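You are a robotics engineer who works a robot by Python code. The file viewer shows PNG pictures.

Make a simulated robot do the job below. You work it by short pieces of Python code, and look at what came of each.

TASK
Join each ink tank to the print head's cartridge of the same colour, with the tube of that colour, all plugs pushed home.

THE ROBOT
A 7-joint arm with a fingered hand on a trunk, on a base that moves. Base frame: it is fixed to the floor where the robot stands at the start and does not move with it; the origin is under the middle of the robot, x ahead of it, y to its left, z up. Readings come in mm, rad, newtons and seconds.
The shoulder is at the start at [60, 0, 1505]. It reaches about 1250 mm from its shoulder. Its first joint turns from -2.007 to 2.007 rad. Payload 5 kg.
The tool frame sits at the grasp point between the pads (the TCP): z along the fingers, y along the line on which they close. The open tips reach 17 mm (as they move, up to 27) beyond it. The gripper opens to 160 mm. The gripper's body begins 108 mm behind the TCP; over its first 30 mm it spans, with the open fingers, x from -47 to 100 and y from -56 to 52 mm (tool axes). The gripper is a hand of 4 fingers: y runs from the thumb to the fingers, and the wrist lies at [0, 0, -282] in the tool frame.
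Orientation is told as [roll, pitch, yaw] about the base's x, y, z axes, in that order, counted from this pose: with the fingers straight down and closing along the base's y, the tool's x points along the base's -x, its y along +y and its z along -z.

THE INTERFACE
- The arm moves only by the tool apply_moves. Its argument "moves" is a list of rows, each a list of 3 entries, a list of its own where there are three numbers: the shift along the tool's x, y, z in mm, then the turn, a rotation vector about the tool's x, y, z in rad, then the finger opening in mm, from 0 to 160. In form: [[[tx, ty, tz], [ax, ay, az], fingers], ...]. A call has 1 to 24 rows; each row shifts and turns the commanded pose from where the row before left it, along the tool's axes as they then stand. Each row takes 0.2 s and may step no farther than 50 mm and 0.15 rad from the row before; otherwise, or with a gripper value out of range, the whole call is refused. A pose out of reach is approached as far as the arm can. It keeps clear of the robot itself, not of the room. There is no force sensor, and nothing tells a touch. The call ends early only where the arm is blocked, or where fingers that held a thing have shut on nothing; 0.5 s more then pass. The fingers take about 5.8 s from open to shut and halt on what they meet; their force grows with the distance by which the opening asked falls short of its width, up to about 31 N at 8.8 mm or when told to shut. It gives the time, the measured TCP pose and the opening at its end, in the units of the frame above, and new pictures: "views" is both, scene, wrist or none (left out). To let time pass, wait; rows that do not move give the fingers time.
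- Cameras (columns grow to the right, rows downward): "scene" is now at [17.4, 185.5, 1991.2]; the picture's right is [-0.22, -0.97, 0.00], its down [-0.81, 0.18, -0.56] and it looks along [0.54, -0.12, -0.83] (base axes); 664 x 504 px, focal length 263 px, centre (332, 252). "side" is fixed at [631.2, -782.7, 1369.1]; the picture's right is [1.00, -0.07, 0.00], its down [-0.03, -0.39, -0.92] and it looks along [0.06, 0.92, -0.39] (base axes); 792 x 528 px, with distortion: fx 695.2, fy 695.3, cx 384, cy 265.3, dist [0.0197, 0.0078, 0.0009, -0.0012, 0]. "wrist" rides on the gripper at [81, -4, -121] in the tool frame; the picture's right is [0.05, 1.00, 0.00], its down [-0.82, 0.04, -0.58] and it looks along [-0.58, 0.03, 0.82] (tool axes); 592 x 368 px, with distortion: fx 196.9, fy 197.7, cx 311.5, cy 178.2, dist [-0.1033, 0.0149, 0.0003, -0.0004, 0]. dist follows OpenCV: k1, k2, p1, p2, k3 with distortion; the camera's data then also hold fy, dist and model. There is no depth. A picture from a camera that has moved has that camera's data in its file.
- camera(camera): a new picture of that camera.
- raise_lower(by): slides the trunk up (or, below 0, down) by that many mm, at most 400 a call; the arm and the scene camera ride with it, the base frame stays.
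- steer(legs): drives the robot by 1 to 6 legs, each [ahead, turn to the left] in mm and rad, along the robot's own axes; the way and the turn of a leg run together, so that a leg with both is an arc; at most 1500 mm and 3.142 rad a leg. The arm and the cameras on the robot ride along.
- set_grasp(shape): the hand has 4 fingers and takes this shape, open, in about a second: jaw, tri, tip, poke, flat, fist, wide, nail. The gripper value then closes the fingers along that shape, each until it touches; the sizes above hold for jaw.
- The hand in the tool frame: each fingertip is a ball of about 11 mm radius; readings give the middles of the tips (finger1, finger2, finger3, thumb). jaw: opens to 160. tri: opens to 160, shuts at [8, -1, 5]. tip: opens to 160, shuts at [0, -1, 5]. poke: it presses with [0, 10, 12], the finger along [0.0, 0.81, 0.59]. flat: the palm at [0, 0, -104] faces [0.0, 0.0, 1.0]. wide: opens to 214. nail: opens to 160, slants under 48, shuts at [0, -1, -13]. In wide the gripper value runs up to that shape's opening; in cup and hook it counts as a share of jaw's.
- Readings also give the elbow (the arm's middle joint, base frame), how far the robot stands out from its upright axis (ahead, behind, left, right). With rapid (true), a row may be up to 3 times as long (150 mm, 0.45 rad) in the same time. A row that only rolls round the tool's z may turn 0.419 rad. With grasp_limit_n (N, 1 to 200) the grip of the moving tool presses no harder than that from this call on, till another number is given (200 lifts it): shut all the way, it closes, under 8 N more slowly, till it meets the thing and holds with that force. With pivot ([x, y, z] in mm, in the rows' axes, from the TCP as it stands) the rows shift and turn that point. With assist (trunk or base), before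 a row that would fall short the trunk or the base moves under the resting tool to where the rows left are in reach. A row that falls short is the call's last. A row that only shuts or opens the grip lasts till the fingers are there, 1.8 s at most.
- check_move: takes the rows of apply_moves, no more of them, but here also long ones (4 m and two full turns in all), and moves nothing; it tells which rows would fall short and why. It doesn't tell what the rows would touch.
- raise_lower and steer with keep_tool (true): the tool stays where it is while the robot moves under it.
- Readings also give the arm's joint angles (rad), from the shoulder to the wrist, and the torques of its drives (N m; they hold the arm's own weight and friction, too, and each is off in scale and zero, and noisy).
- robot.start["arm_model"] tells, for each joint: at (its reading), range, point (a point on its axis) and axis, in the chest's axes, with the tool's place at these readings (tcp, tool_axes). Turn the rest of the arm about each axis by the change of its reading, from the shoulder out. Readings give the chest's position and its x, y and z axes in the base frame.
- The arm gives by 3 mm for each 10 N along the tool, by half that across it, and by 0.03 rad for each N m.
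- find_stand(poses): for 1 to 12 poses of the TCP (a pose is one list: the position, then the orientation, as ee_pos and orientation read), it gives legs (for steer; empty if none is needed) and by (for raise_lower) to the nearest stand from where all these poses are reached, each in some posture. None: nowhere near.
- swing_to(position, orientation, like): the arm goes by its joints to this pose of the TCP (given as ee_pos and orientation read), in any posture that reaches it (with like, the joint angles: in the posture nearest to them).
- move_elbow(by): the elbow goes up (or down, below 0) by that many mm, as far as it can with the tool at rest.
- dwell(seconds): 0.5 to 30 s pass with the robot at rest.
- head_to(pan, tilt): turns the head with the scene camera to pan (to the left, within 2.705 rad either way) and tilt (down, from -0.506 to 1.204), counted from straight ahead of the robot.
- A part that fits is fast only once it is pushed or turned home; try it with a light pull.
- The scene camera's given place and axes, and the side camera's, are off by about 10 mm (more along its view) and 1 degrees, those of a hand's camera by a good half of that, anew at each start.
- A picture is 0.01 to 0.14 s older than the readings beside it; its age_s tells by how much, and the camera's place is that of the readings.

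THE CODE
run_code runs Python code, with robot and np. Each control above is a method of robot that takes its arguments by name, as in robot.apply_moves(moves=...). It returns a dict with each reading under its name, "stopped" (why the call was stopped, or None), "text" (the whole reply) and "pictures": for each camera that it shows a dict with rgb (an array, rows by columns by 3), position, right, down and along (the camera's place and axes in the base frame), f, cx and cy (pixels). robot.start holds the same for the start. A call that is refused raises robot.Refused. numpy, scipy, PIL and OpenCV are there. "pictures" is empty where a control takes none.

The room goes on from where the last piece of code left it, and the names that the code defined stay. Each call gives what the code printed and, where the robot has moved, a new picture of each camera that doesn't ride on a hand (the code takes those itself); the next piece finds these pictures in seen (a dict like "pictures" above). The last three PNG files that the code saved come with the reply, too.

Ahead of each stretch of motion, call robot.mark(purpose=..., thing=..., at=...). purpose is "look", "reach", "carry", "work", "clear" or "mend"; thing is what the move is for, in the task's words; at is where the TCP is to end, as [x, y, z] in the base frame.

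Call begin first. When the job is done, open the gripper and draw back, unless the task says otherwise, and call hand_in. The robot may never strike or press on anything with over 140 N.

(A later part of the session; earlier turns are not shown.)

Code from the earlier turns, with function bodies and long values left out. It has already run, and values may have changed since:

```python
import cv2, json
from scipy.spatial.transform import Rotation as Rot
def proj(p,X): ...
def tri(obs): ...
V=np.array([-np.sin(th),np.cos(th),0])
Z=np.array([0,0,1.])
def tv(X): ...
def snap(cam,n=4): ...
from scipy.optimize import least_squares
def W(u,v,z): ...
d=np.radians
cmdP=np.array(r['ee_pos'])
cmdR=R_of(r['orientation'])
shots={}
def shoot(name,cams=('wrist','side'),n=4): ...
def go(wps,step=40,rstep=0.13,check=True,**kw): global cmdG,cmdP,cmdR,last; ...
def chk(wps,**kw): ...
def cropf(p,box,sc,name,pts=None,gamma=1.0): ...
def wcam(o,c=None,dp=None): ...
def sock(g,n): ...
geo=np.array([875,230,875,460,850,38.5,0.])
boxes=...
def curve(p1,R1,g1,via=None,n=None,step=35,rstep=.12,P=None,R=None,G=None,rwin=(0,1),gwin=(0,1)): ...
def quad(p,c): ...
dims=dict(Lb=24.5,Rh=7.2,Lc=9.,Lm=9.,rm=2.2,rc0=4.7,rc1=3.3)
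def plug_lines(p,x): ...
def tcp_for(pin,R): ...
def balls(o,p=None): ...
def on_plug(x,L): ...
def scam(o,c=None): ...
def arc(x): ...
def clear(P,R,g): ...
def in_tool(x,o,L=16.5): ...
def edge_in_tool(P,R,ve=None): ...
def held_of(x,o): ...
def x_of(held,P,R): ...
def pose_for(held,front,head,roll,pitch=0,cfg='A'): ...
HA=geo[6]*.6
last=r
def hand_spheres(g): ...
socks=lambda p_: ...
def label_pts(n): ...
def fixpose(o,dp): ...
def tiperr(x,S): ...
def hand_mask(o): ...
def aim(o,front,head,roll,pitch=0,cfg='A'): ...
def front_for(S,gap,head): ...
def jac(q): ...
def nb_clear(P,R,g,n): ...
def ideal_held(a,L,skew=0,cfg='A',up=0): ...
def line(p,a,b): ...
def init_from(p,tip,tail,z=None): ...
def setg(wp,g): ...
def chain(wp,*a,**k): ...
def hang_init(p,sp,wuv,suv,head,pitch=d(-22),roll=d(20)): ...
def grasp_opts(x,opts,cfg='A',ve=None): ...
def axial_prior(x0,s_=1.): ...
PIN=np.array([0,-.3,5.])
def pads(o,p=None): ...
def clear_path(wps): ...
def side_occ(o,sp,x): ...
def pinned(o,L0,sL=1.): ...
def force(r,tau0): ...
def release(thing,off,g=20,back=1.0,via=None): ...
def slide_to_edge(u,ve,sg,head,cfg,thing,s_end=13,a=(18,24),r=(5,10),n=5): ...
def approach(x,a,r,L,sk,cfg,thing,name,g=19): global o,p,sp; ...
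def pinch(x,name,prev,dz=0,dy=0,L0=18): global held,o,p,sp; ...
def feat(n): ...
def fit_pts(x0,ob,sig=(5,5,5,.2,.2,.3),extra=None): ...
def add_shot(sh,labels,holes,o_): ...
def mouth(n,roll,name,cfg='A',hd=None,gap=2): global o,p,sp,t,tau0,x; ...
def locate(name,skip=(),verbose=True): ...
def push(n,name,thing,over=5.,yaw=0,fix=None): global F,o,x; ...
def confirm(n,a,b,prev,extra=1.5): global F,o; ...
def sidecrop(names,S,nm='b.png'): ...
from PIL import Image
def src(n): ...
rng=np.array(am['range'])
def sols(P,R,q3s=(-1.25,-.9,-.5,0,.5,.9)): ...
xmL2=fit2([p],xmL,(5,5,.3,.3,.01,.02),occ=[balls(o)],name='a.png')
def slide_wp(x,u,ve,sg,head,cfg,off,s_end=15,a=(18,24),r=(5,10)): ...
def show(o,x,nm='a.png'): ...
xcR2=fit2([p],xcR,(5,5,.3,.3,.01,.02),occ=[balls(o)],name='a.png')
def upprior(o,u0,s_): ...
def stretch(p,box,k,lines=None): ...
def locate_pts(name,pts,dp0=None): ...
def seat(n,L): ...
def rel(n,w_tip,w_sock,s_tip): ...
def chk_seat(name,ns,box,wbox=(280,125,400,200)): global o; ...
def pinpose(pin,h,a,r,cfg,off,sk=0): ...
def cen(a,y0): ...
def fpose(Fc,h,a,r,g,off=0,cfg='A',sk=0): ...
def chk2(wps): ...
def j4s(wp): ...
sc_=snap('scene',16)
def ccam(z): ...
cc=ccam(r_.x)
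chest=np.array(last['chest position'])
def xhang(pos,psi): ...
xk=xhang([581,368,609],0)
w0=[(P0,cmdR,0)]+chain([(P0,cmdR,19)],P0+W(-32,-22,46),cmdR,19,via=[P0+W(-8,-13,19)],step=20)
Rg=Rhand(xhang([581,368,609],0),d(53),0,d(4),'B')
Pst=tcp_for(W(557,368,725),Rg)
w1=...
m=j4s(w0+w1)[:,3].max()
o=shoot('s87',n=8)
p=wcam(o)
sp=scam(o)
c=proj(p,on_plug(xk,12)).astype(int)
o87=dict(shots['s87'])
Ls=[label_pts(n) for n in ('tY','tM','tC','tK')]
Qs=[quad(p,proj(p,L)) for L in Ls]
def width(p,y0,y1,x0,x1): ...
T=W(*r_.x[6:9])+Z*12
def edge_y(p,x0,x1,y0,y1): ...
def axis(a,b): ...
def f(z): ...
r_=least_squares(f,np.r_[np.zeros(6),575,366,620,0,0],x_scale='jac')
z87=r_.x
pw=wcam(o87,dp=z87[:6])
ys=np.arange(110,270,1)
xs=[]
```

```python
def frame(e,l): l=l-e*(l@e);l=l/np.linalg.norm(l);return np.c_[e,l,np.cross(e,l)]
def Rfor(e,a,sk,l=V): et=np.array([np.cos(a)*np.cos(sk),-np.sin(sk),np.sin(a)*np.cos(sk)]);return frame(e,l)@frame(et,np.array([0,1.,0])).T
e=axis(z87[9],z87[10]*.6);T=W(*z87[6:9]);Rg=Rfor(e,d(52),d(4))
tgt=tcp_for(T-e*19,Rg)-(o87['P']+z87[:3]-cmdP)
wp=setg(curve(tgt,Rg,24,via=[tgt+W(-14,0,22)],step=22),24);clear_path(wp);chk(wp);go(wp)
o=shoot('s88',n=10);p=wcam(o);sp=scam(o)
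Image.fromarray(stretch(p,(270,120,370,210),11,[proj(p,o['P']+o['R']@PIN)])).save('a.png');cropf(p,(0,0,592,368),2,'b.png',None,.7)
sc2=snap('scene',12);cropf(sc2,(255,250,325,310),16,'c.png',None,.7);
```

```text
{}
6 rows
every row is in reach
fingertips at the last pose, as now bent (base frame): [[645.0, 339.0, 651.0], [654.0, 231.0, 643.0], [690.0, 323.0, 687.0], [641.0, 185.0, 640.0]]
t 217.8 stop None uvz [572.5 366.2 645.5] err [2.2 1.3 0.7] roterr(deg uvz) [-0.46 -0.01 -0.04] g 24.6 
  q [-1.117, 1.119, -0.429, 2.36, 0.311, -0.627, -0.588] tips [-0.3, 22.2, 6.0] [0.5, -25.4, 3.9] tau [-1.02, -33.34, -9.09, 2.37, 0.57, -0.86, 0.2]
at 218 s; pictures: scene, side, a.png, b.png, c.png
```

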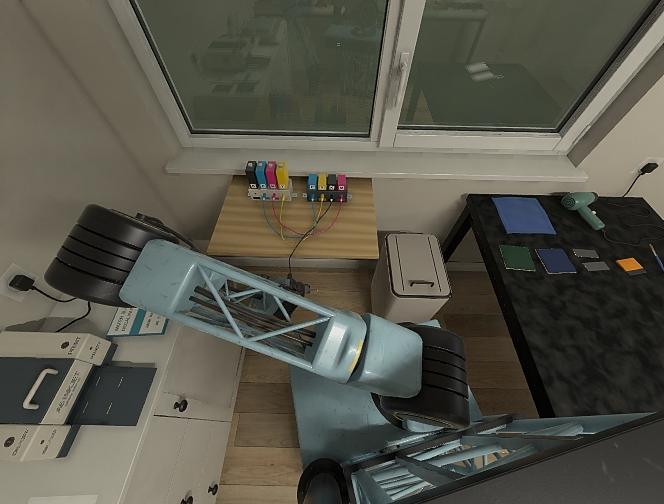

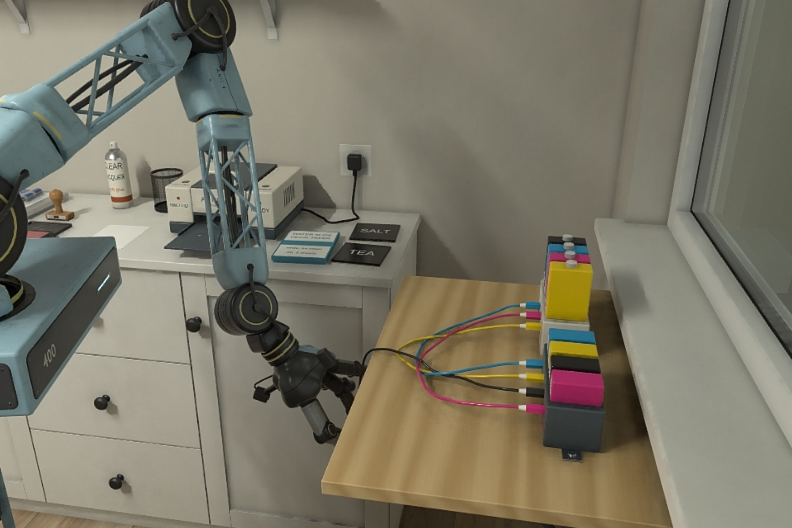

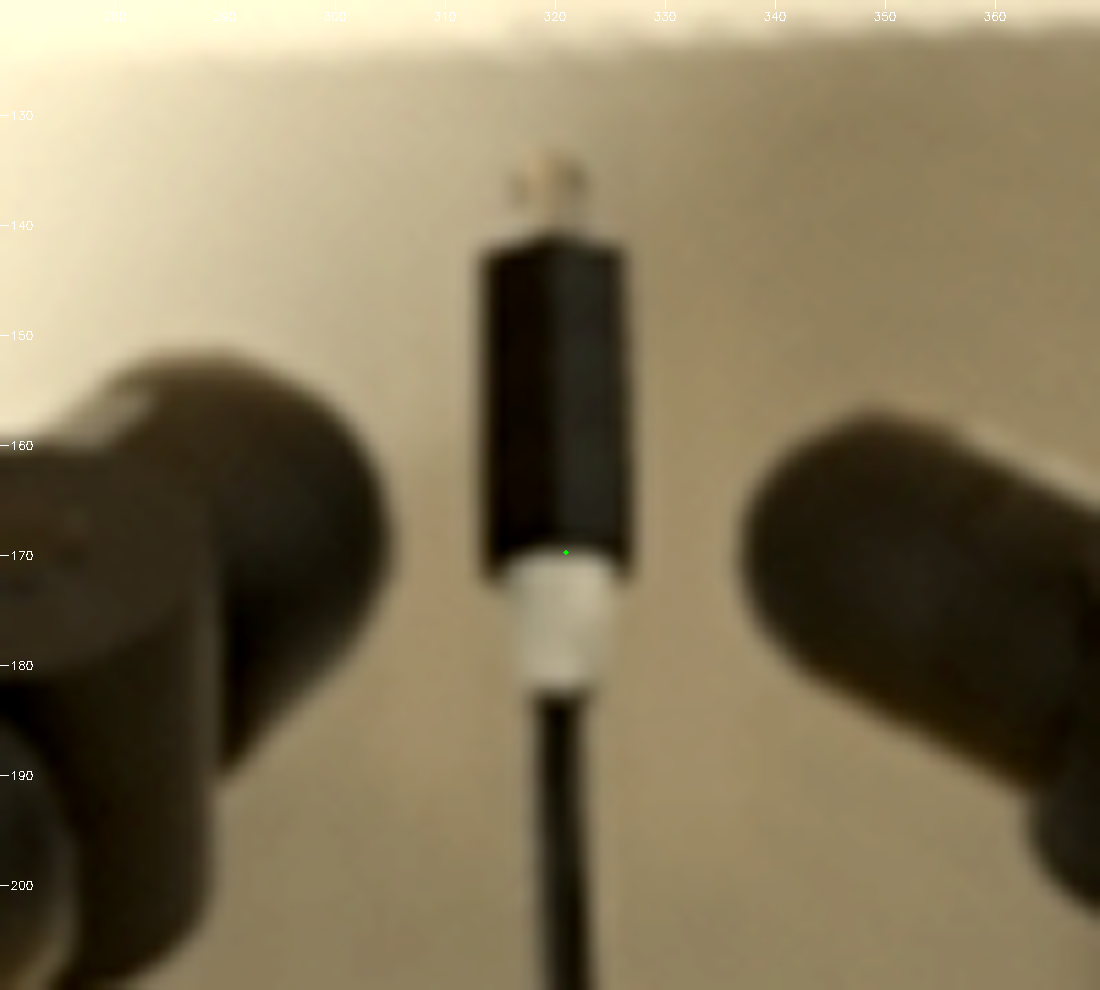

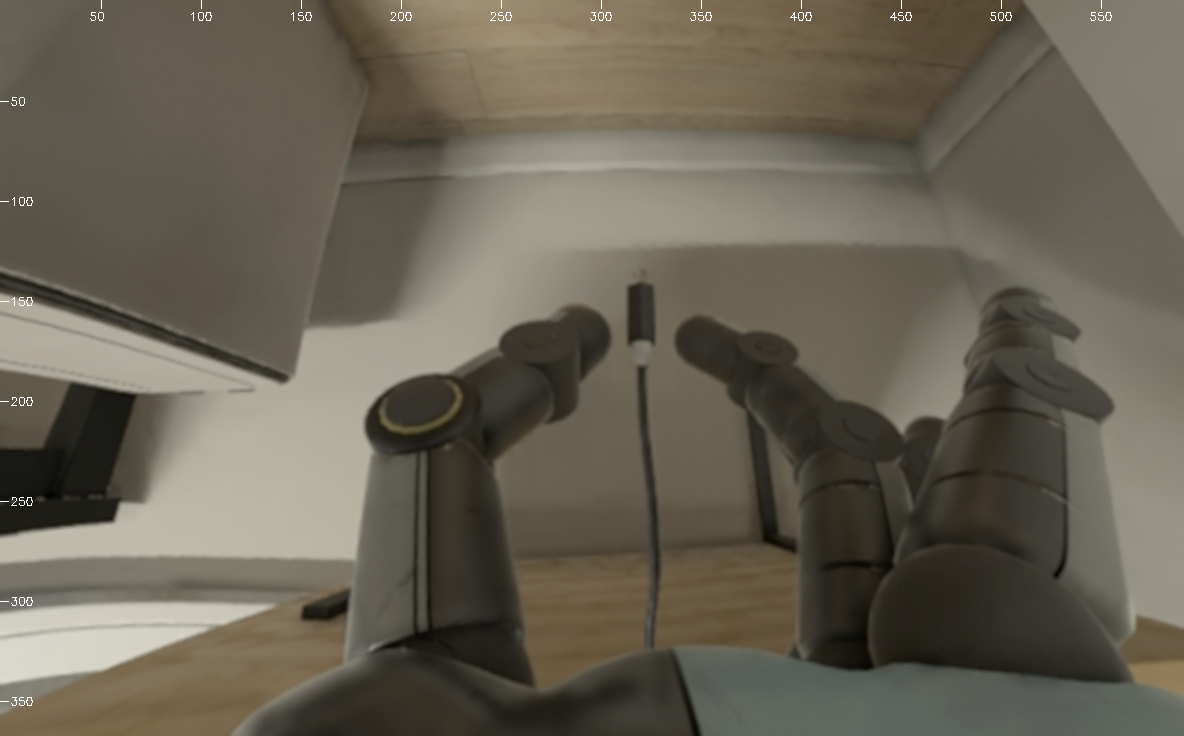

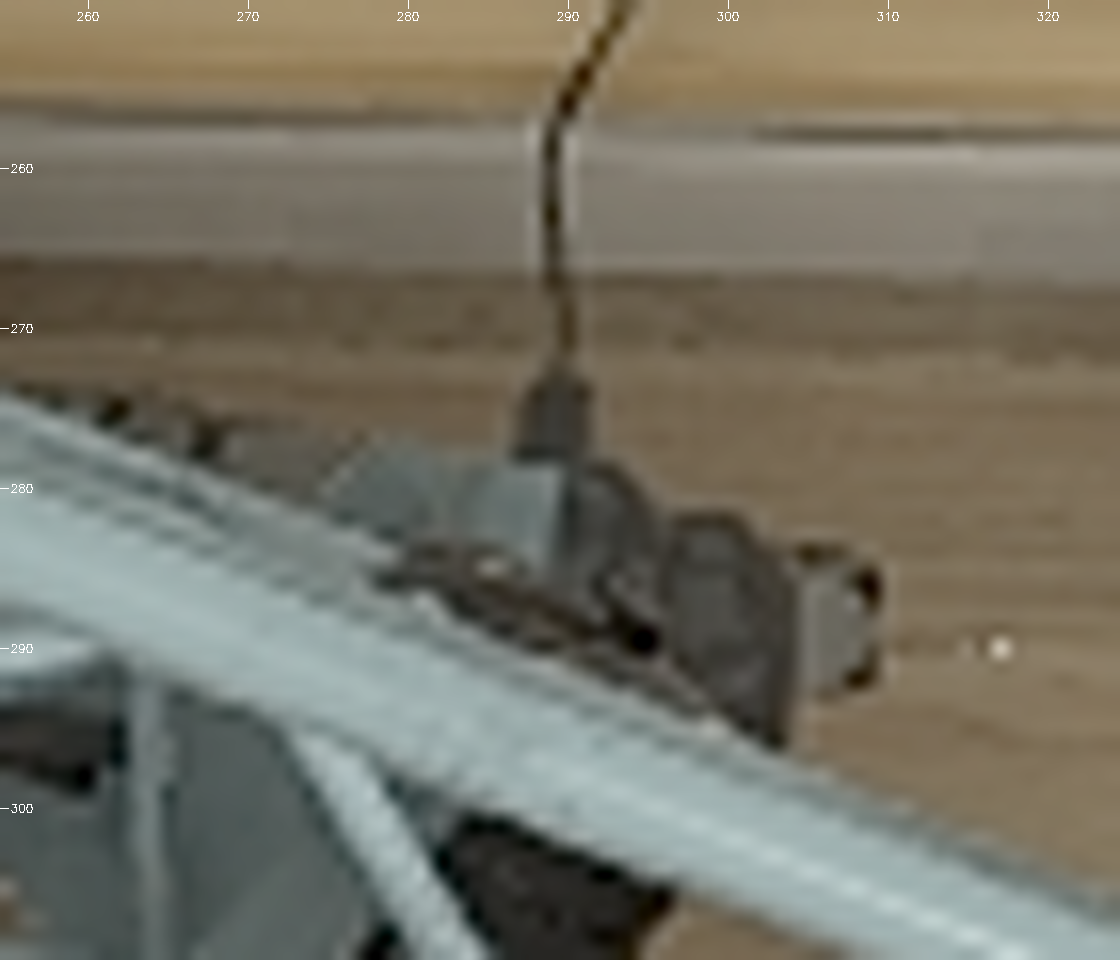

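```python
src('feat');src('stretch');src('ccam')
print(dims,PIN)
from PIL import Image
o87=shots['s87'];o88=shots['s88']
p88=wcam(o88);p87=wcam(o87)
Image.fromarray(stretch(p88,(285,120,355,200),12)).save('a.png')
Image.fromarray(stretch(p87,(290,62,335,122),14)).save('b.png')
Image.fromarray(p88['rgb'].astype(np.uint8)).resize((1184,736)).save('c.png')
print(tv(o87['P']),tv(o88['P']),tv(o['P']))
```

```text
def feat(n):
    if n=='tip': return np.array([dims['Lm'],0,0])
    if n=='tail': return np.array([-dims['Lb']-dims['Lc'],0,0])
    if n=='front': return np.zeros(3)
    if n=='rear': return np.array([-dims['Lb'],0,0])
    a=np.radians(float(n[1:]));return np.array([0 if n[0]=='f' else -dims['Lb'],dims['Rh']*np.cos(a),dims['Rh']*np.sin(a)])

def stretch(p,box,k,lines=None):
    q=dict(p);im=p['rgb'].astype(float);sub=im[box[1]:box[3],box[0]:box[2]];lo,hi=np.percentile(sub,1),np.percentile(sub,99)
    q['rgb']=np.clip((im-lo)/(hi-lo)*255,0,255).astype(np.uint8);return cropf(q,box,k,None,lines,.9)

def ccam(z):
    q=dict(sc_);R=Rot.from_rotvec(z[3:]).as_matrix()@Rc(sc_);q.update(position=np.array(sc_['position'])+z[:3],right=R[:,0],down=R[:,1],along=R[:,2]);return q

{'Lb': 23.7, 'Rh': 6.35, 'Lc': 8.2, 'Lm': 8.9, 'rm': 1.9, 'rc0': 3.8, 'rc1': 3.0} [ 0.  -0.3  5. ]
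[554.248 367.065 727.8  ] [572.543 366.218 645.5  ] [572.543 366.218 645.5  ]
at 218 s; pictures: a.png, b.png, c.png
```

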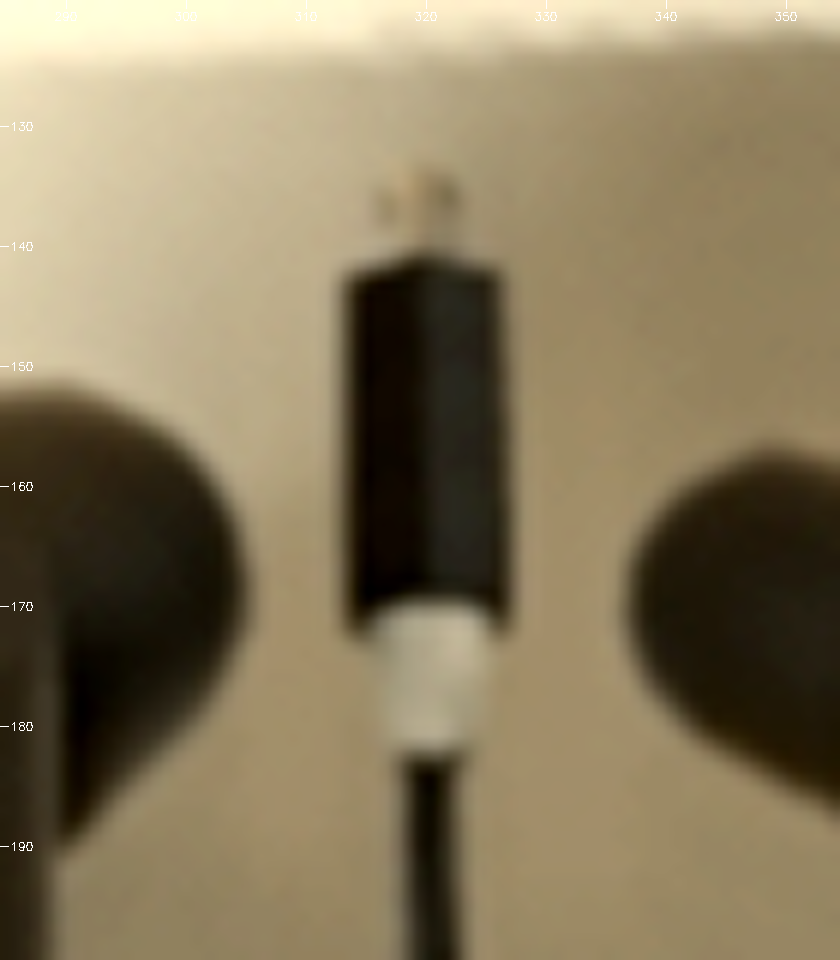

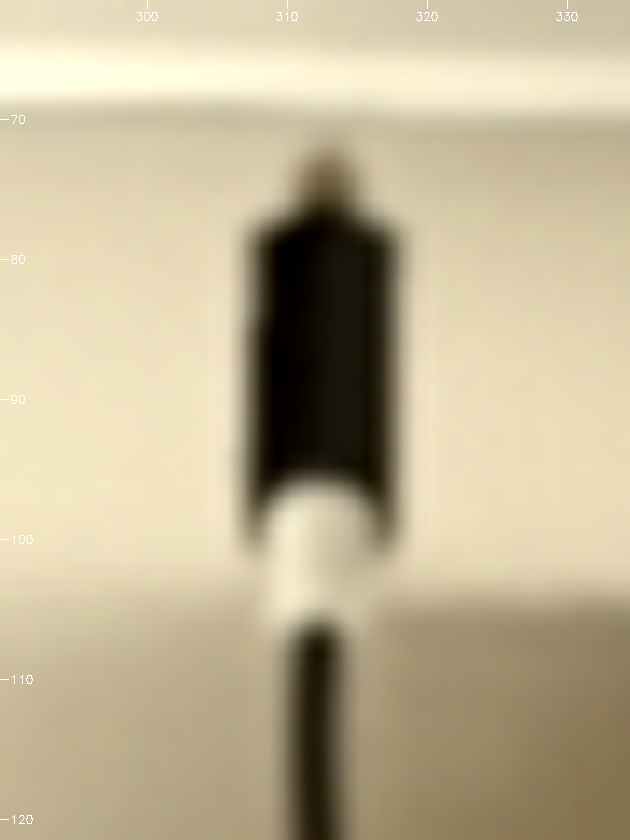

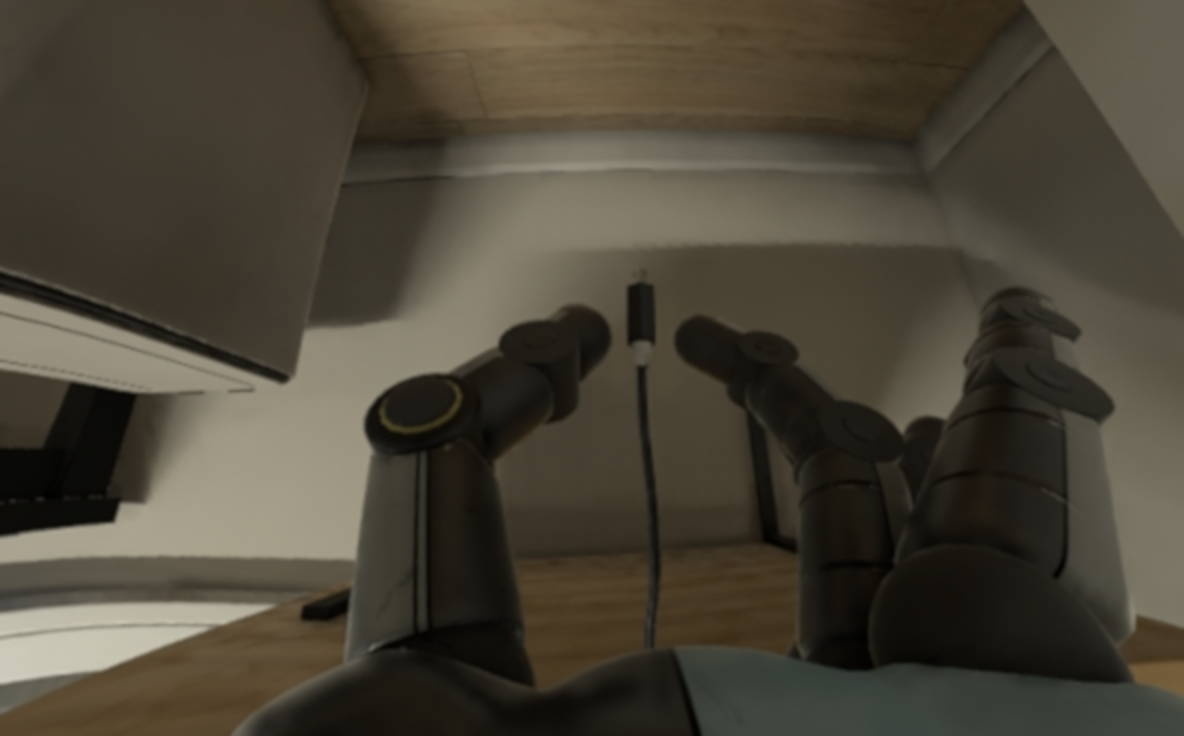

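```python
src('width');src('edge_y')
for y0 in (145,150,155,160,165): print(y0,width(p88,y0,y0+5,308,333))
print('front L',edge_y(p88,314,316,137,147),'mid',edge_y(p88,319,321,137,146),'R',edge_y(p88,324,326,137,147))
print('rear L',edge_y(p88,314,315,167,177),'mid',edge_y(p88,319,322,165,175),'R',edge_y(p88,326,327,167,177),'tail',edge_y(p88,319,322,178,188))
def fj(z,ret=False):
    F_=W(*z[:3]);e_=axis(z[3],z[4]);pa=wcam(o87,dp=z[5:11]);pb=wcam(o88,dp=z[11:17]);r=[]
    for pp,ob in ((pa,[(8.9,(312.9,73.3),.7),(0,(312.7,79.6),.5),(-23.7,(312.4,98.8),.5),(-33.1,(312.1,107),.5)]),(pb,[(8.9,(319.4,133.7),.8),(0,(319.8,143.3),.5),(-23.7,(320.3,171.5),.4),(-33.1,(320.3,182.9),.4)])):
        for s_,uv,sg in ob: r.append((proj(pp,F_+e_*s_)-uv)/sg)
    r=np.concatenate(r)
    if ret: return r
    return np.r_[r,z[5:8]/.8,z[8:11]/.003,z[11:14]/.8,z[14:17]/.003,(z[3:5]-z87[9:11])/.12]
r_=least_squares(fj,np.r_[z87[6:11],np.zeros(12)],x_scale='jac');zj=r_.x
cov=np.linalg.inv(r_.jac.T@r_.jac)
print(zj[:3],np.degrees(zj[3:5]),np.sqrt(np.diag(cov))[:5],zj[5:]);print(fj(zj,True).round(1))
def toolrel(z):
    F_=W(*z[:3]);e_=axis(z[3],z[4]);P_=o88['P']+z[11:14];R_=Rot.from_rotvec(z[14:17]).as_matrix()@o88['R']
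    et=R_.T@e_;ct=R_.T@(F_-P_);Lp=(ct-PIN)@et;off=ct-et*Lp-PIN;up=np.cross(et,[0,1,0]);up*=-np.sign(up[2])
    return np.array([Lp,off[1],off@up,np.degrees(np.arctan2(et[2],abs(et[0]))),np.degrees(-np.arcsin(et[1]))]),up,et
S_=np.array([toolrel(z)[0] for z in np.random.multivariate_normal(zj,cov,300)])
print(toolrel(zj),S_.std(0))
```

```text
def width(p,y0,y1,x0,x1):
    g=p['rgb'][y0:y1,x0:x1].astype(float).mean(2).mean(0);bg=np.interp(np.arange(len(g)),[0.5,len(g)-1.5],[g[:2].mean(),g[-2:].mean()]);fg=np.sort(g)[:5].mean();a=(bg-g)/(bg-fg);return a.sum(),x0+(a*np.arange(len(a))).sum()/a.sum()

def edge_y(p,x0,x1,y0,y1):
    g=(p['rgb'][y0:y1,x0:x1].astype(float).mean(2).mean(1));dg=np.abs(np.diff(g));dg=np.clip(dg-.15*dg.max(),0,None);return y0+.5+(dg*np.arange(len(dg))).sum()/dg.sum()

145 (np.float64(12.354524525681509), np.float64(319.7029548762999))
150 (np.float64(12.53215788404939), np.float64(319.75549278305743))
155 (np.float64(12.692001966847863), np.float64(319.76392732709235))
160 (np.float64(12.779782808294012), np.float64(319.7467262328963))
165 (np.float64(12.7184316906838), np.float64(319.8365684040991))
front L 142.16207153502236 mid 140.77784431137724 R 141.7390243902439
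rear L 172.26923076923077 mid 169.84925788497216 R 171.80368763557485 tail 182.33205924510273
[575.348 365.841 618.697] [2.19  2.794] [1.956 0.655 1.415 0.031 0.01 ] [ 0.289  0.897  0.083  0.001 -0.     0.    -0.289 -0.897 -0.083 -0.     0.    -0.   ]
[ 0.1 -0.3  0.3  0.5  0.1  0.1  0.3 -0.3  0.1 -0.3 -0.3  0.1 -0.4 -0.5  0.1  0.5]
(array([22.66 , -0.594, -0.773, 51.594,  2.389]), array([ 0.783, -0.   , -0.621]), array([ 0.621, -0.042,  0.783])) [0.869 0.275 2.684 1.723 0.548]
at 218 s; pictures: none, as the robot has not moved
```

```python
ims=[];nm=[]
for k,s in shots.items():
    if 'wrist' in s and s['g']<14:
        im=s['wrist']['rgb'][120:200,290:350].astype(np.uint8).copy();im=cv2.resize(im,None,fx=2,fy=2,interpolation=cv2.INTER_CUBIC);cv2.putText(im,k,(2,14),0,.5,(255,255,0),1);ims.append(im)
while len(ims)%10: ims.append(ims[0]*0)
Image.fromarray(np.vstack([np.hstack(ims[i:i+10]) for i in range(0,len(ims),10)])).save('a.png')
```

```text
at 218 s; pictures: a.png
```

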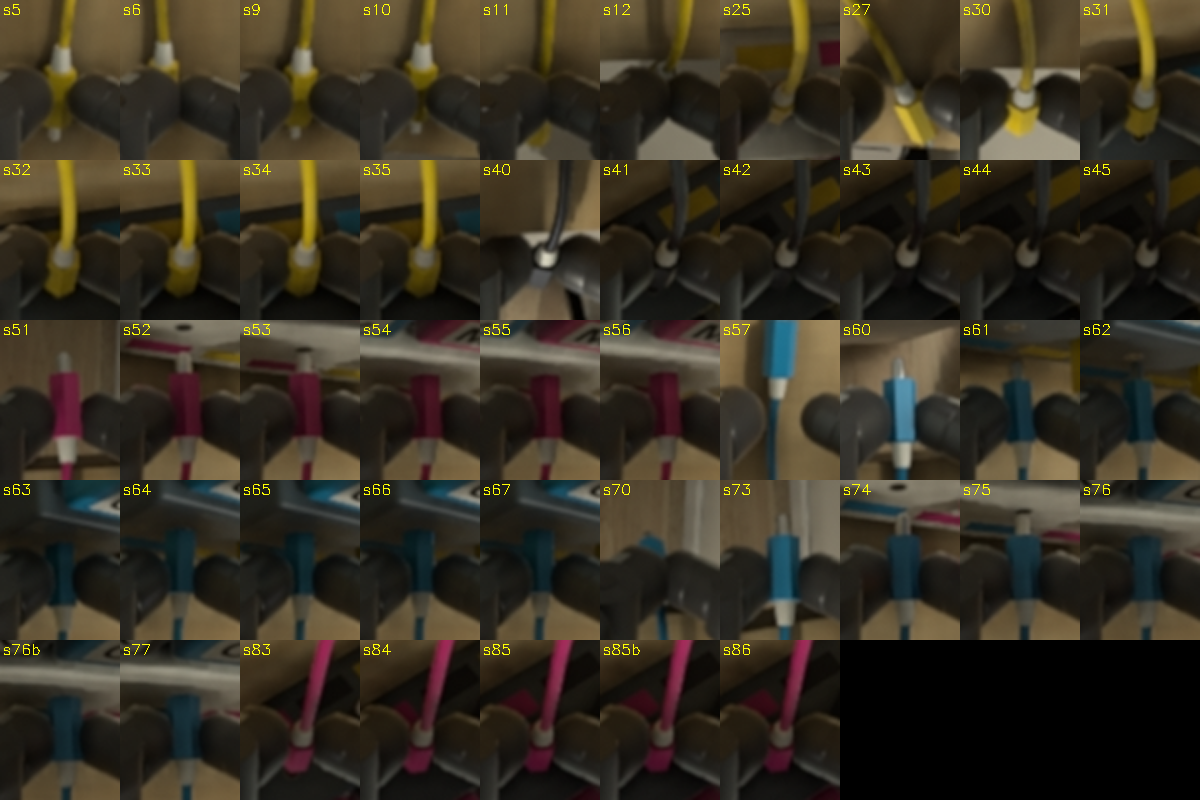

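```python
ims=[stretch(wcam(shots[k]),(300,125,340,200),8) for k in ('s51','s73','s88')]
Image.fromarray(np.hstack(ims)).save('a.png')
def prof(k,y0,y1,x0=308,x1=336):
    im=shots[k]['wrist']['rgb'][y0:y1,x0:x1].astype(float).mean(0);return im
np.set_printoptions(linewidth=200)
for k,y0,y1 in (('s51',149,153),('s73',149,153),('s88',145,149)):
    print(k);print(prof(k,y0,y1).T.round(0).astype(int))
```

```text
s51
[[ 78  78  80  81  82  81  79  75  76  78  79  80  82  89  99 104 104 105 104 102  99  97  93  86  80  80  80  80]
 [ 64  65  66  68  66  60  47  32  24  21  22  22  21  24  30  33  32  32  32  32  38  52  64  68  66  66  67  66]
 [ 43  44  46  47  47  46  42  37  37  38  40  40  41  46  54  57  57  57  56  54  53  54  54  50  46  46  47  46]]
s73
[[ 99  98  97  94  86  67  48  38  36  34  33  32  33  34  34  34  34  28  27  30  37  66 105 122 130 127 108 101]
 [ 83  82  82  82  78  70  62  64  71  76  80  84  87  90  90  89  82  69  62  60  60  78 106 118 124 122 103  95]
 [ 60  59  60  62  64  64  64  72  83  92  97 102 107 110 110 108 100  83  74  69  66  77  97 104 110 107  89  81]]
s88
[[93 92 92 92 84 61 34 20 20 20 20 21 25 28 28 28 28 29 42 64 75 77 78 77 77 78 78 78]
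 [85 85 85 84 78 56 30 17 17 16 17 19 23 27 27 27 26 26 38 57 67 69 69 69 69 69 69 69]
 [69 69 70 70 64 45 22 11 12 12 13 15 19 23 23 23 22 22 30 45 53 54 53 53 53 53 53 53]]
at 218 s; pictures: a.png
```

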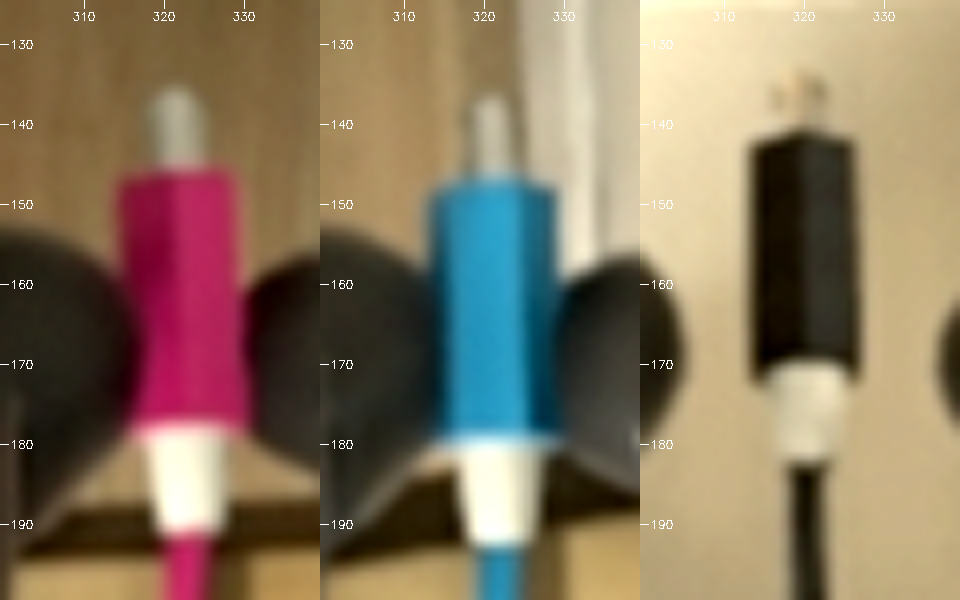

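```python
sc2=snap('scene',8)
q_=dict(cc);q_['rgb']=sc2['rgb']
print(sc2['position'],sc_['position'],sc2['along'],sc_['along'])
F_=W(*zj[:3]);e_=axis(*zj[3:5]);print(proj(q_,F_),proj(q_,F_-e_*28),proj(q_,o88['P']+o88['R']@PIN))
Image.fromarray(stretch(q_,(250,245,340,335),10)).save('a.png')
```

```text
[ 137.2  185.8 1595.9] [ 138.1  185.6 1595.6] [ 0.543 -0.125 -0.831] [ 0.542 -0.125 -0.831]
[292.654 287.373] [292.223 284.016] [291.905 284.804]
at 218 s; pictures: a.png
```

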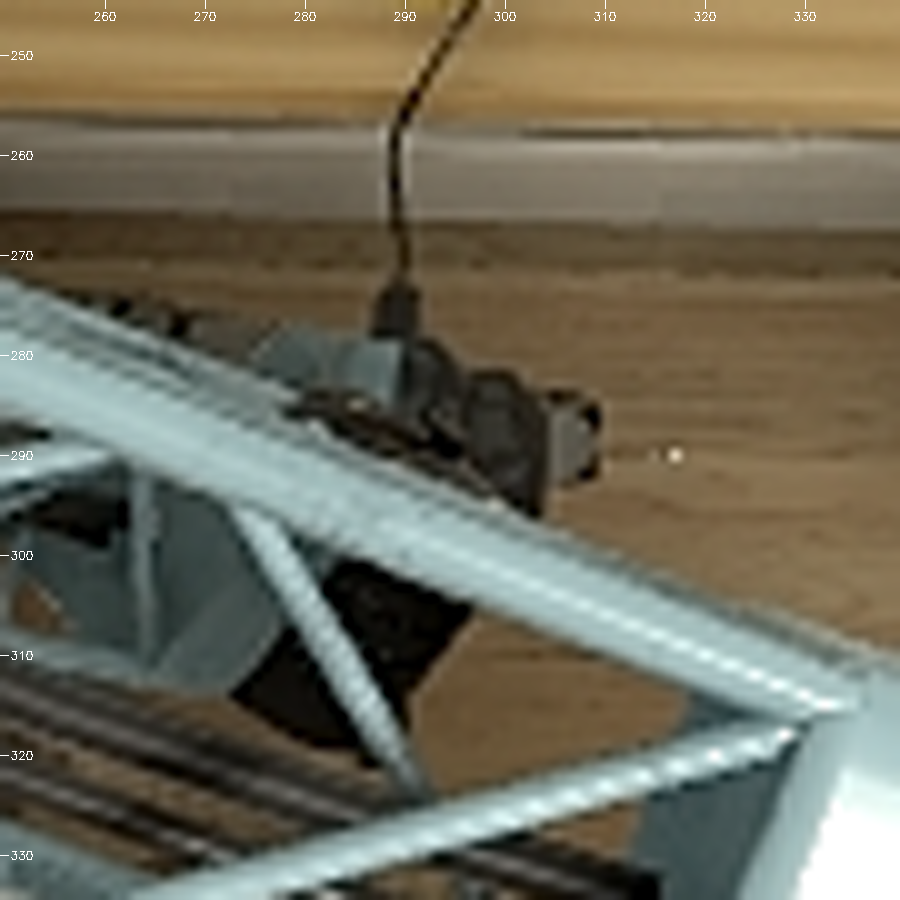

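```python
tr,up_,et_=toolrel(zj)
t_=cmdP+o88['R']@(et_*(tr[0]-19.6)-up_*1.3+np.array([0,-.4,0]))
print(tv(t_-cmdP))
robot.mark(purpose='mend',thing='black tube\'s free plug (hanging off the table edge)',at=[float(v) for v in t_])
go([(t_,None,16),(t_,None,0)])
shoot('s89');o=shots['s89'];p=wcam(o);print(o['g'],last['fingertips'])
Image.fromarray(stretch(p,(285,120,355,200),12)).save('a.png')
```

```text
[ 1.18  -0.249 -3.14 ]
t 219.5 stop None uvz [572.4 364.5 642.5] err [ 0.8 -0.1  0.8] roterr(deg uvz) [-0.46 -0.01 -0.04] g 8.9 
  q [-1.112, 1.126, -0.428, 2.356, 0.307, -0.632, -0.586] tips [0.1, 13.0, 5.1] [0.0, -15.7, 3.2] tau [-0.92, -33.16, -9.54, 1.44, 0.67, -0.71, 0.17]
8.9 [[30.3, 113.8, -7.3], [0.1, 13.0, 5.1], [-29.8, 111.8, -3.8], [0.0, -15.7, 3.2]]
at 219 s; pictures: scene, side, a.png
```

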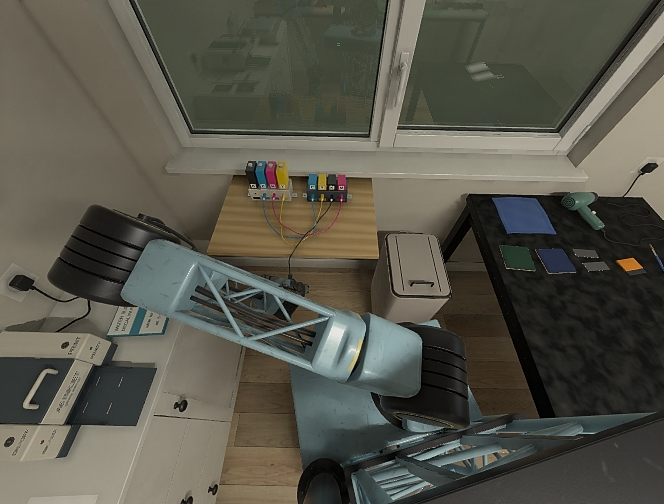

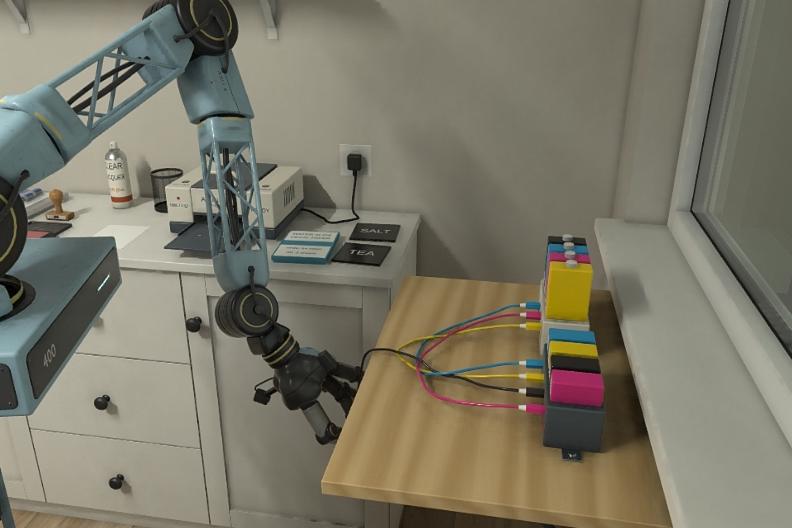

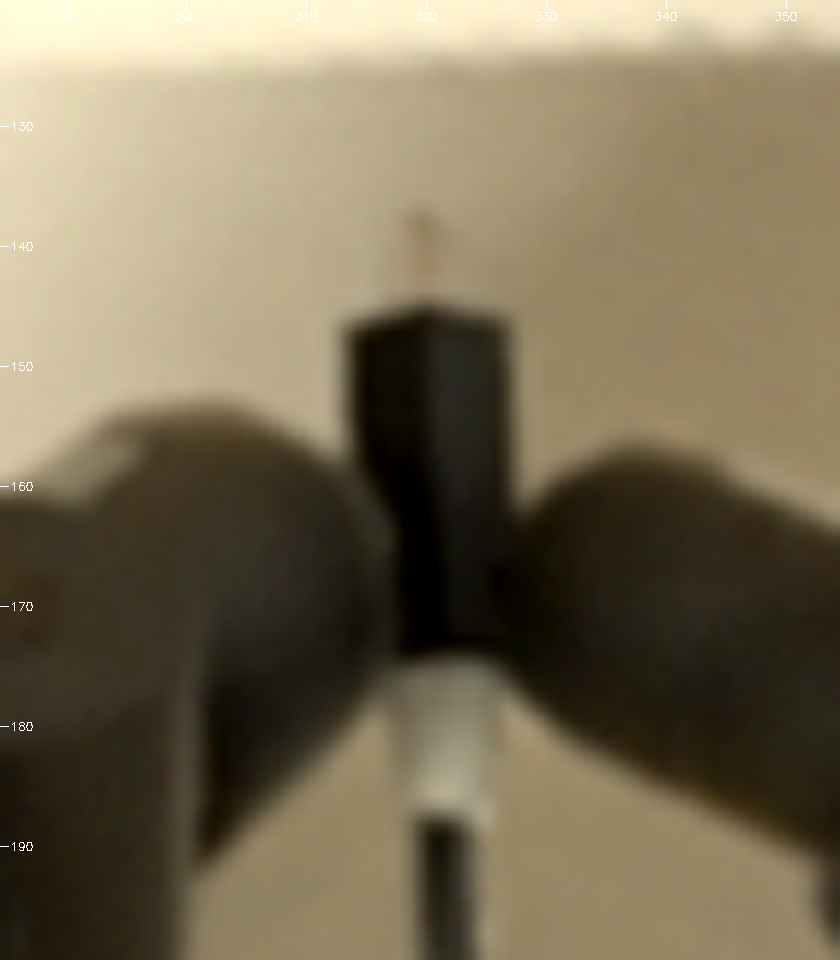

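```python
for k in ('s40','s51','s52','s60','s61','s73','s83','s89'): print(k,shots[k]['g'],shots[k]['tips'][1],shots[k]['tips'][3])
def st2(p,box,k,hi=90):
    q=dict(p);im=p['rgb'].astype(float);q['rgb']=np.clip((im-8)/(hi-8)*255,0,255).astype(np.uint8);return cropf(q,box,k,None,None,.8)
ims=[st2(wcam(shots[k]),(296,130,346,200),8,h) for k,h in (('s51',150),('s60',200),('s89',90))]
Image.fromarray(np.hstack(ims)).save('a.png')
```

```text
s40 12.9 [-0.1 13.2  4.8] [  0.3 -16.4   2. ]
s51 7.5 [ 0.5 14.7  5.9] [ -0.3 -15.4   3.6]
s52 7.5 [ 0.5 14.7  5.9] [ -0.3 -15.4   3.6]
s60 13.0 [-0.4 11.7  4.7] [  0.5 -17.    2.8]
s61 11.0 [-0.1 12.2  5.9] [  0.5 -17.    2.8]
s73 9.3 [ 0.  13.4  5.2] [ -0.3 -14.9   2.8]
s83 13.7 [-0.7 11.5  4.2] [  0.1 -17.6   3.3]
s89 8.9 [ 0.1 13.   5.1] [  0.  -15.7   3.2]
at 219 s; pictures: a.png
```

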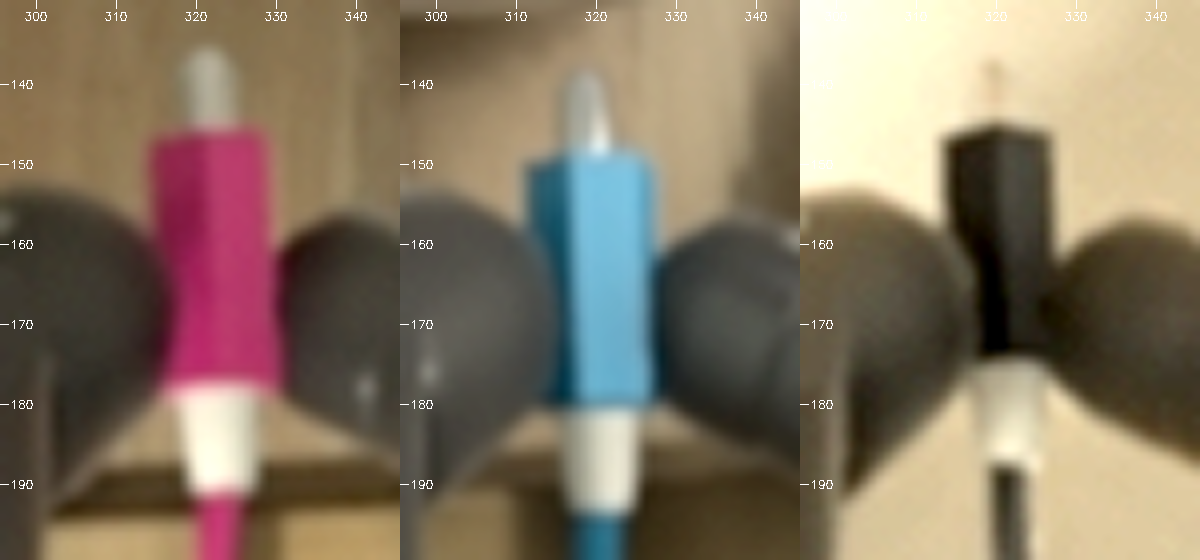

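```python
shoot('s89b');o=shots['s89b'];p=wcam(o)
for k in ('s89','s89b'):
    pp=wcam(shots[k]);print(k,edge_y(pp,314,316,141,151),edge_y(pp,319,321,140,150),edge_y(pp,324,326,141,151),edge_y(pp,320,323,170,179),edge_y(pp,320,323,183,192),width(pp,148,153,308,333),width(pp,190,196,313,331),shots[k]['g'])
def held_t(L,y,up,a,sk):
    et=np.array([np.cos(a)*np.cos(sk),-np.sin(sk),np.sin(a)*np.cos(sk)]);u_=np.cross(et,[0,1,0]);u_*=-np.sign(u_[2]);u_/=np.linalg.norm(u_)
    return PIN+et*L+np.array([0,y,0])+u_*up,frame(et,np.array([0,-1.,0]))
def fh(z):
    h=held_t(*z);r=[]
    for s_,uv in [(8.9,(319.6,137.8)),(0,(320.0,147.5)),(-23.7,(321.2,175.9)),(-33.1,(321.6,187.7))]: r.append((proj(p,o['P']+o['R']@(h[0]+h[1][:,0]*s_))-uv)/.4)
    return np.r_[np.concatenate(r),(z[2]+1.5)/1.5,(z[3]-d(52))/d(3)]
r_=least_squares(fh,[19,0,0,d(52),d(3)]);print(r_.x[:3],np.degrees(r_.x[3:]),r_.fun.round(1))
held=held_t(*r_.x);print(held,ideal_held(d(52),19,d(3),'B',-1))
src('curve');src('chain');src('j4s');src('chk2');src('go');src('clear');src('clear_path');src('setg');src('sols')
```

```text
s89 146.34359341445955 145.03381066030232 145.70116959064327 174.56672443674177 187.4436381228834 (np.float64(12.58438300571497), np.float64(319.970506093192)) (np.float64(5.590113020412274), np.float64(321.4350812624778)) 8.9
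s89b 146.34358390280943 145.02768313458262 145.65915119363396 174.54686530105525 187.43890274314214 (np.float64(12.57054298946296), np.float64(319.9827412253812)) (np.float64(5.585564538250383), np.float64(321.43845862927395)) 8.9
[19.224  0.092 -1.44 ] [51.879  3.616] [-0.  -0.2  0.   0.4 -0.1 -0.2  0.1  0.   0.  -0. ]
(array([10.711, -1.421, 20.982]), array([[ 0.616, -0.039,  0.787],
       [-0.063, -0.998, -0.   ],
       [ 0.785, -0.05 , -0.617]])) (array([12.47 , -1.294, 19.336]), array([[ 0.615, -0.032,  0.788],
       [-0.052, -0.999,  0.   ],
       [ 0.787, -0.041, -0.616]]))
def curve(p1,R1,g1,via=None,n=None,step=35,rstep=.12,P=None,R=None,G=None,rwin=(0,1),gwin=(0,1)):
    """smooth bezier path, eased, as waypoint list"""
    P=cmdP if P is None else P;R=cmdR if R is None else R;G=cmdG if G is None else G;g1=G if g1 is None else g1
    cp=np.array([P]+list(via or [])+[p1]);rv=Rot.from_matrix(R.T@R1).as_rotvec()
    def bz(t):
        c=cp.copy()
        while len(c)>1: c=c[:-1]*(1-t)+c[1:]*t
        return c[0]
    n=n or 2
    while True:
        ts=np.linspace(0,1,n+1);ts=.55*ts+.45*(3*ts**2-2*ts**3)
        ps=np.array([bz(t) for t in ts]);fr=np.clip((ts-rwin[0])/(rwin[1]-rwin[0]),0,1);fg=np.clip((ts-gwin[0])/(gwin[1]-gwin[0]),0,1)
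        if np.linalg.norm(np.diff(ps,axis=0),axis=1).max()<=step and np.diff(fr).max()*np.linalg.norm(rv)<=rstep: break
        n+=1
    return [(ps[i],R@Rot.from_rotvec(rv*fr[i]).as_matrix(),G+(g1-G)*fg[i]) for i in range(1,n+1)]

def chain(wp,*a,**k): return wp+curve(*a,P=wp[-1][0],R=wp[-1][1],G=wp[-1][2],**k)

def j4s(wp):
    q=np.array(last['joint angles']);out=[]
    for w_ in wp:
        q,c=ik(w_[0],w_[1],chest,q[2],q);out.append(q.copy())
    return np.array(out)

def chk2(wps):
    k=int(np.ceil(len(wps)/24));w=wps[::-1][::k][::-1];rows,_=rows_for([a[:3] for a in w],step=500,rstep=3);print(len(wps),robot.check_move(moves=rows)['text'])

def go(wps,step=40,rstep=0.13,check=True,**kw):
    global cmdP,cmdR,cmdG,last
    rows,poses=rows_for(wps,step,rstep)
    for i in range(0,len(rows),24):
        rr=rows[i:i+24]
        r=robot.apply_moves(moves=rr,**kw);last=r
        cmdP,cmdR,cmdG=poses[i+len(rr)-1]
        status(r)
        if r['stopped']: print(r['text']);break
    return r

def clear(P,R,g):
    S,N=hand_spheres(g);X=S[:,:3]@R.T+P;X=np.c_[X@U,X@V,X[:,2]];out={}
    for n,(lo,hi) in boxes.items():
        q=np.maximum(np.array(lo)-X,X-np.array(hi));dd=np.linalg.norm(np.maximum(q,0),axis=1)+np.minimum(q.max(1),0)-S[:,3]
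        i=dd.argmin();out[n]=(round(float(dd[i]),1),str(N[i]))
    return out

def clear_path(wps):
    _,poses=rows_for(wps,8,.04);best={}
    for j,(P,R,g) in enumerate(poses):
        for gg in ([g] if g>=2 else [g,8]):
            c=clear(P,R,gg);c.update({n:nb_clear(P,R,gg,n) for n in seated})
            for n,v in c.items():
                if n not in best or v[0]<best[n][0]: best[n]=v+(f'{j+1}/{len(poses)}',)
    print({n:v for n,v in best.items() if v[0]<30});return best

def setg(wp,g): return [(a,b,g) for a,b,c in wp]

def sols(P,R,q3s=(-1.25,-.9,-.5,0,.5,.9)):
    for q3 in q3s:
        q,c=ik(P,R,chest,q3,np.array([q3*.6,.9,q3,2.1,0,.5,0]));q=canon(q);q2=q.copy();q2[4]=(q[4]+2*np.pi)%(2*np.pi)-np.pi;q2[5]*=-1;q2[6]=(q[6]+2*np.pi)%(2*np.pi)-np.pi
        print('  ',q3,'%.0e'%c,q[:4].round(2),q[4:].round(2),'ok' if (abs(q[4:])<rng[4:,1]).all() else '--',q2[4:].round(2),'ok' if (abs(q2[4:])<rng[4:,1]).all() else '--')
at 219 s; pictures: none, as the robot has not moved
```

```python
S=sock(geo,'tK');ShK=sock(geo,'hK');print(tv(S),tv(ShK),boxes,rng,chest,last.get('chest'),np.degrees(HA))
print([k for k in last.keys()])
hdK=HA+d(-1)
Pf,Rf=pose_for(held,front_for(S,12,hdK),hdK,d(25),0,'B');print(tv(Pf),tv(front_for(S,12,hdK)))
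sols(Pf,Rf)
print(Rot.from_matrix(cmdR.T@Rf).as_rotvec())
for ro in (20,25,30,35):
  for h_ in (0,-1,-2.5):
    Ph,Rh_=pose_for(held,S,HA+d(h_),d(ro),0,'B');print(ro,h_,{k:v for k,v in clear(Ph,Rh_,0).items() if v[0]<12},{k:nb_clear(Ph,Rh_,0,k) for k in ('tC','tM','tY')})
```

```text
[872.751 518.118 855.141] [871.057 211.868 855.141] {'tankholder': ([872, 382, 815], [945, 541, 876]), 'tanks': ([877, 388, 876], [940, 535, 961]), 'head': ([871, 151, 815], [945, 310, 876]), 'carts': ([876.5, 157, 876], [940, 304, 907]), 'sill': ([985, -600, 835], [1150, 940, 885]), 'window': ([1100, -600, 830], [1200, 1000, 2500]), 'table': ([612.5, 36.0, 790], [1010, 653.0, 816.3]), 'cabinet': ([-300, 675, 0], [595, 1200, 890]), 'tab': ([888, 541, 815], [918, 568, 823])} [[-1.955  1.955]
 [-0.314  2.705]
 [-2.566  2.566]
 [ 0.035  2.566]
 [-2.862  2.862]
 [-2.007  2.007]
 [-3.002  3.002]] [ 120.2    1.  1108.7] None -0.30346028880437703
['stopped', 'text', 'time_s', 'ee_pos', 'orientation', 'gripper_width', 'shape', 'fingertips', 'joint angles', 'joint torques', 'elbow', "joints allow a turn about the tool's z of", 'trunk travel left (down, up)', 'robot x, y, heading', 'stands out', 'chest position', 'chest axes', 'head pan, tilt', 'pictures']
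[828.742 520.859 859.226] [851.854 518.384 855.141]
   -1.25 3e-30 [-1.4   1.45 -1.25  1.63] [0.53 0.47 2.18] ok [-2.61 -0.47 -0.96] ok
   -0.9 3e-23 [-1.25  1.18 -0.9   1.63] [-0.44  0.45  2.93] ok [ 2.71 -0.45 -0.21] ok
   -0.5 7e-31 [-1.01  1.   -0.5   1.63] [-1.06  0.66 -2.93] ok [ 2.08 -0.66  0.21] ok
   0 2e-18 [-0.66  0.93  0.    1.63] [-1.43  0.96 -2.79] ok [ 1.71 -0.96  0.35] ok
   0.5 8e-31 [-0.32  1.    0.5   1.63] [-1.71  1.28 -2.79] ok [ 1.43 -1.28  0.35] ok
   0.9 2e-22 [-0.07  1.18  0.9   1.63] [-1.97  1.57 -2.88] ok [ 1.18 -1.57  0.27] ok
[-0.396 -0.624  2.733]
20 0 {'tankholder': (5.4, 'thumb2'), 'tanks': (0.9, 'idle+')} {'tC': (5.9, 'fing2'), 'tM': (5.9, 'idle-'), 'tY': (8.8, 'idle-')}
20 -1 {'tankholder': (5.1, 'thumb2'), 'tanks': (2.4, 'idle+')} {'tC': (6.3, 'fing2'), 'tM': (5.6, 'idle-'), 'tY': (9.5, 'idle-')}
20 -2.5 {'tankholder': (4.6, 'thumb2'), 'tanks': (4.5, 'idle+')} {'tC': (7.0, 'fing2'), 'tM': (4.8, 'idle-'), 'tY': (10.6, 'idle-')}
25 0 {'tankholder': (5.4, 'thumb2'), 'tanks': (0.9, 'idle+')} {'tC': (7.8, 'fing2'), 'tM': (11.8, 'idle-'), 'tY': (15.1, 'idle-')}
25 -1 {'tankholder': (5.1, 'thumb2'), 'tanks': (2.2, 'idle+')} {'tC': (8.2, 'fing2'), 'tM': (11.4, 'idle-'), 'tY': (15.6, 'idle-')}
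25 -2.5 {'tankholder': (4.7, 'thumb2'), 'tanks': (4.2, 'idle+')} {'tC': (8.8, 'fing2'), 'tM': (10.9, 'idle-'), 'tY': (16.5, 'idle-')}
30 0 {'tankholder': (5.4, 'thumb2'), 'tanks': (0.9, 'idle+')} {'tC': (9.5, 'fing2'), 'tM': (18.1, 'idle-'), 'tY': (22.6, 'idle-')}
30 -1 {'tankholder': (5.1, 'thumb2'), 'tanks': (2.1, 'idle+')} {'tC': (9.9, 'fing2'), 'tM': (17.8, 'idle-'), 'tY': (23.0, 'idle-')}
30 -2.5 {'tankholder': (4.7, 'thumb2'), 'tanks': (3.9, 'idle+')} {'tC': (10.5, 'fing2'), 'tM': (17.6, 'idle-'), 'tY': (23.8, 'idle-')}
35 0 {'tankholder': (5.4, 'thumb2'), 'tanks': (0.8, 'idle+')} {'tC': (11.1, 'fing2'), 'tM': (24.6, 'idle-'), 'tY': (30.6, 'idle-')}
35 -1 {'tankholder': (5.1, 'thumb2'), 'tanks': (2.0, 'idle+')} {'tC': (11.5, 'fing2'), 'tM': (24.5, 'idle-'), 'tY': (31.0, 'idle-')}
35 -2.5 {'tankholder': (4.7, 'thumb2'), 'tanks': (3.6, 'idle+')} {'tC': (12.0, 'fing2'), 'tM': (24.3, 'idle-'), 'tY': (31.8, 'idle-')}
at 219 s; pictures: none, as the robot has not moved
```

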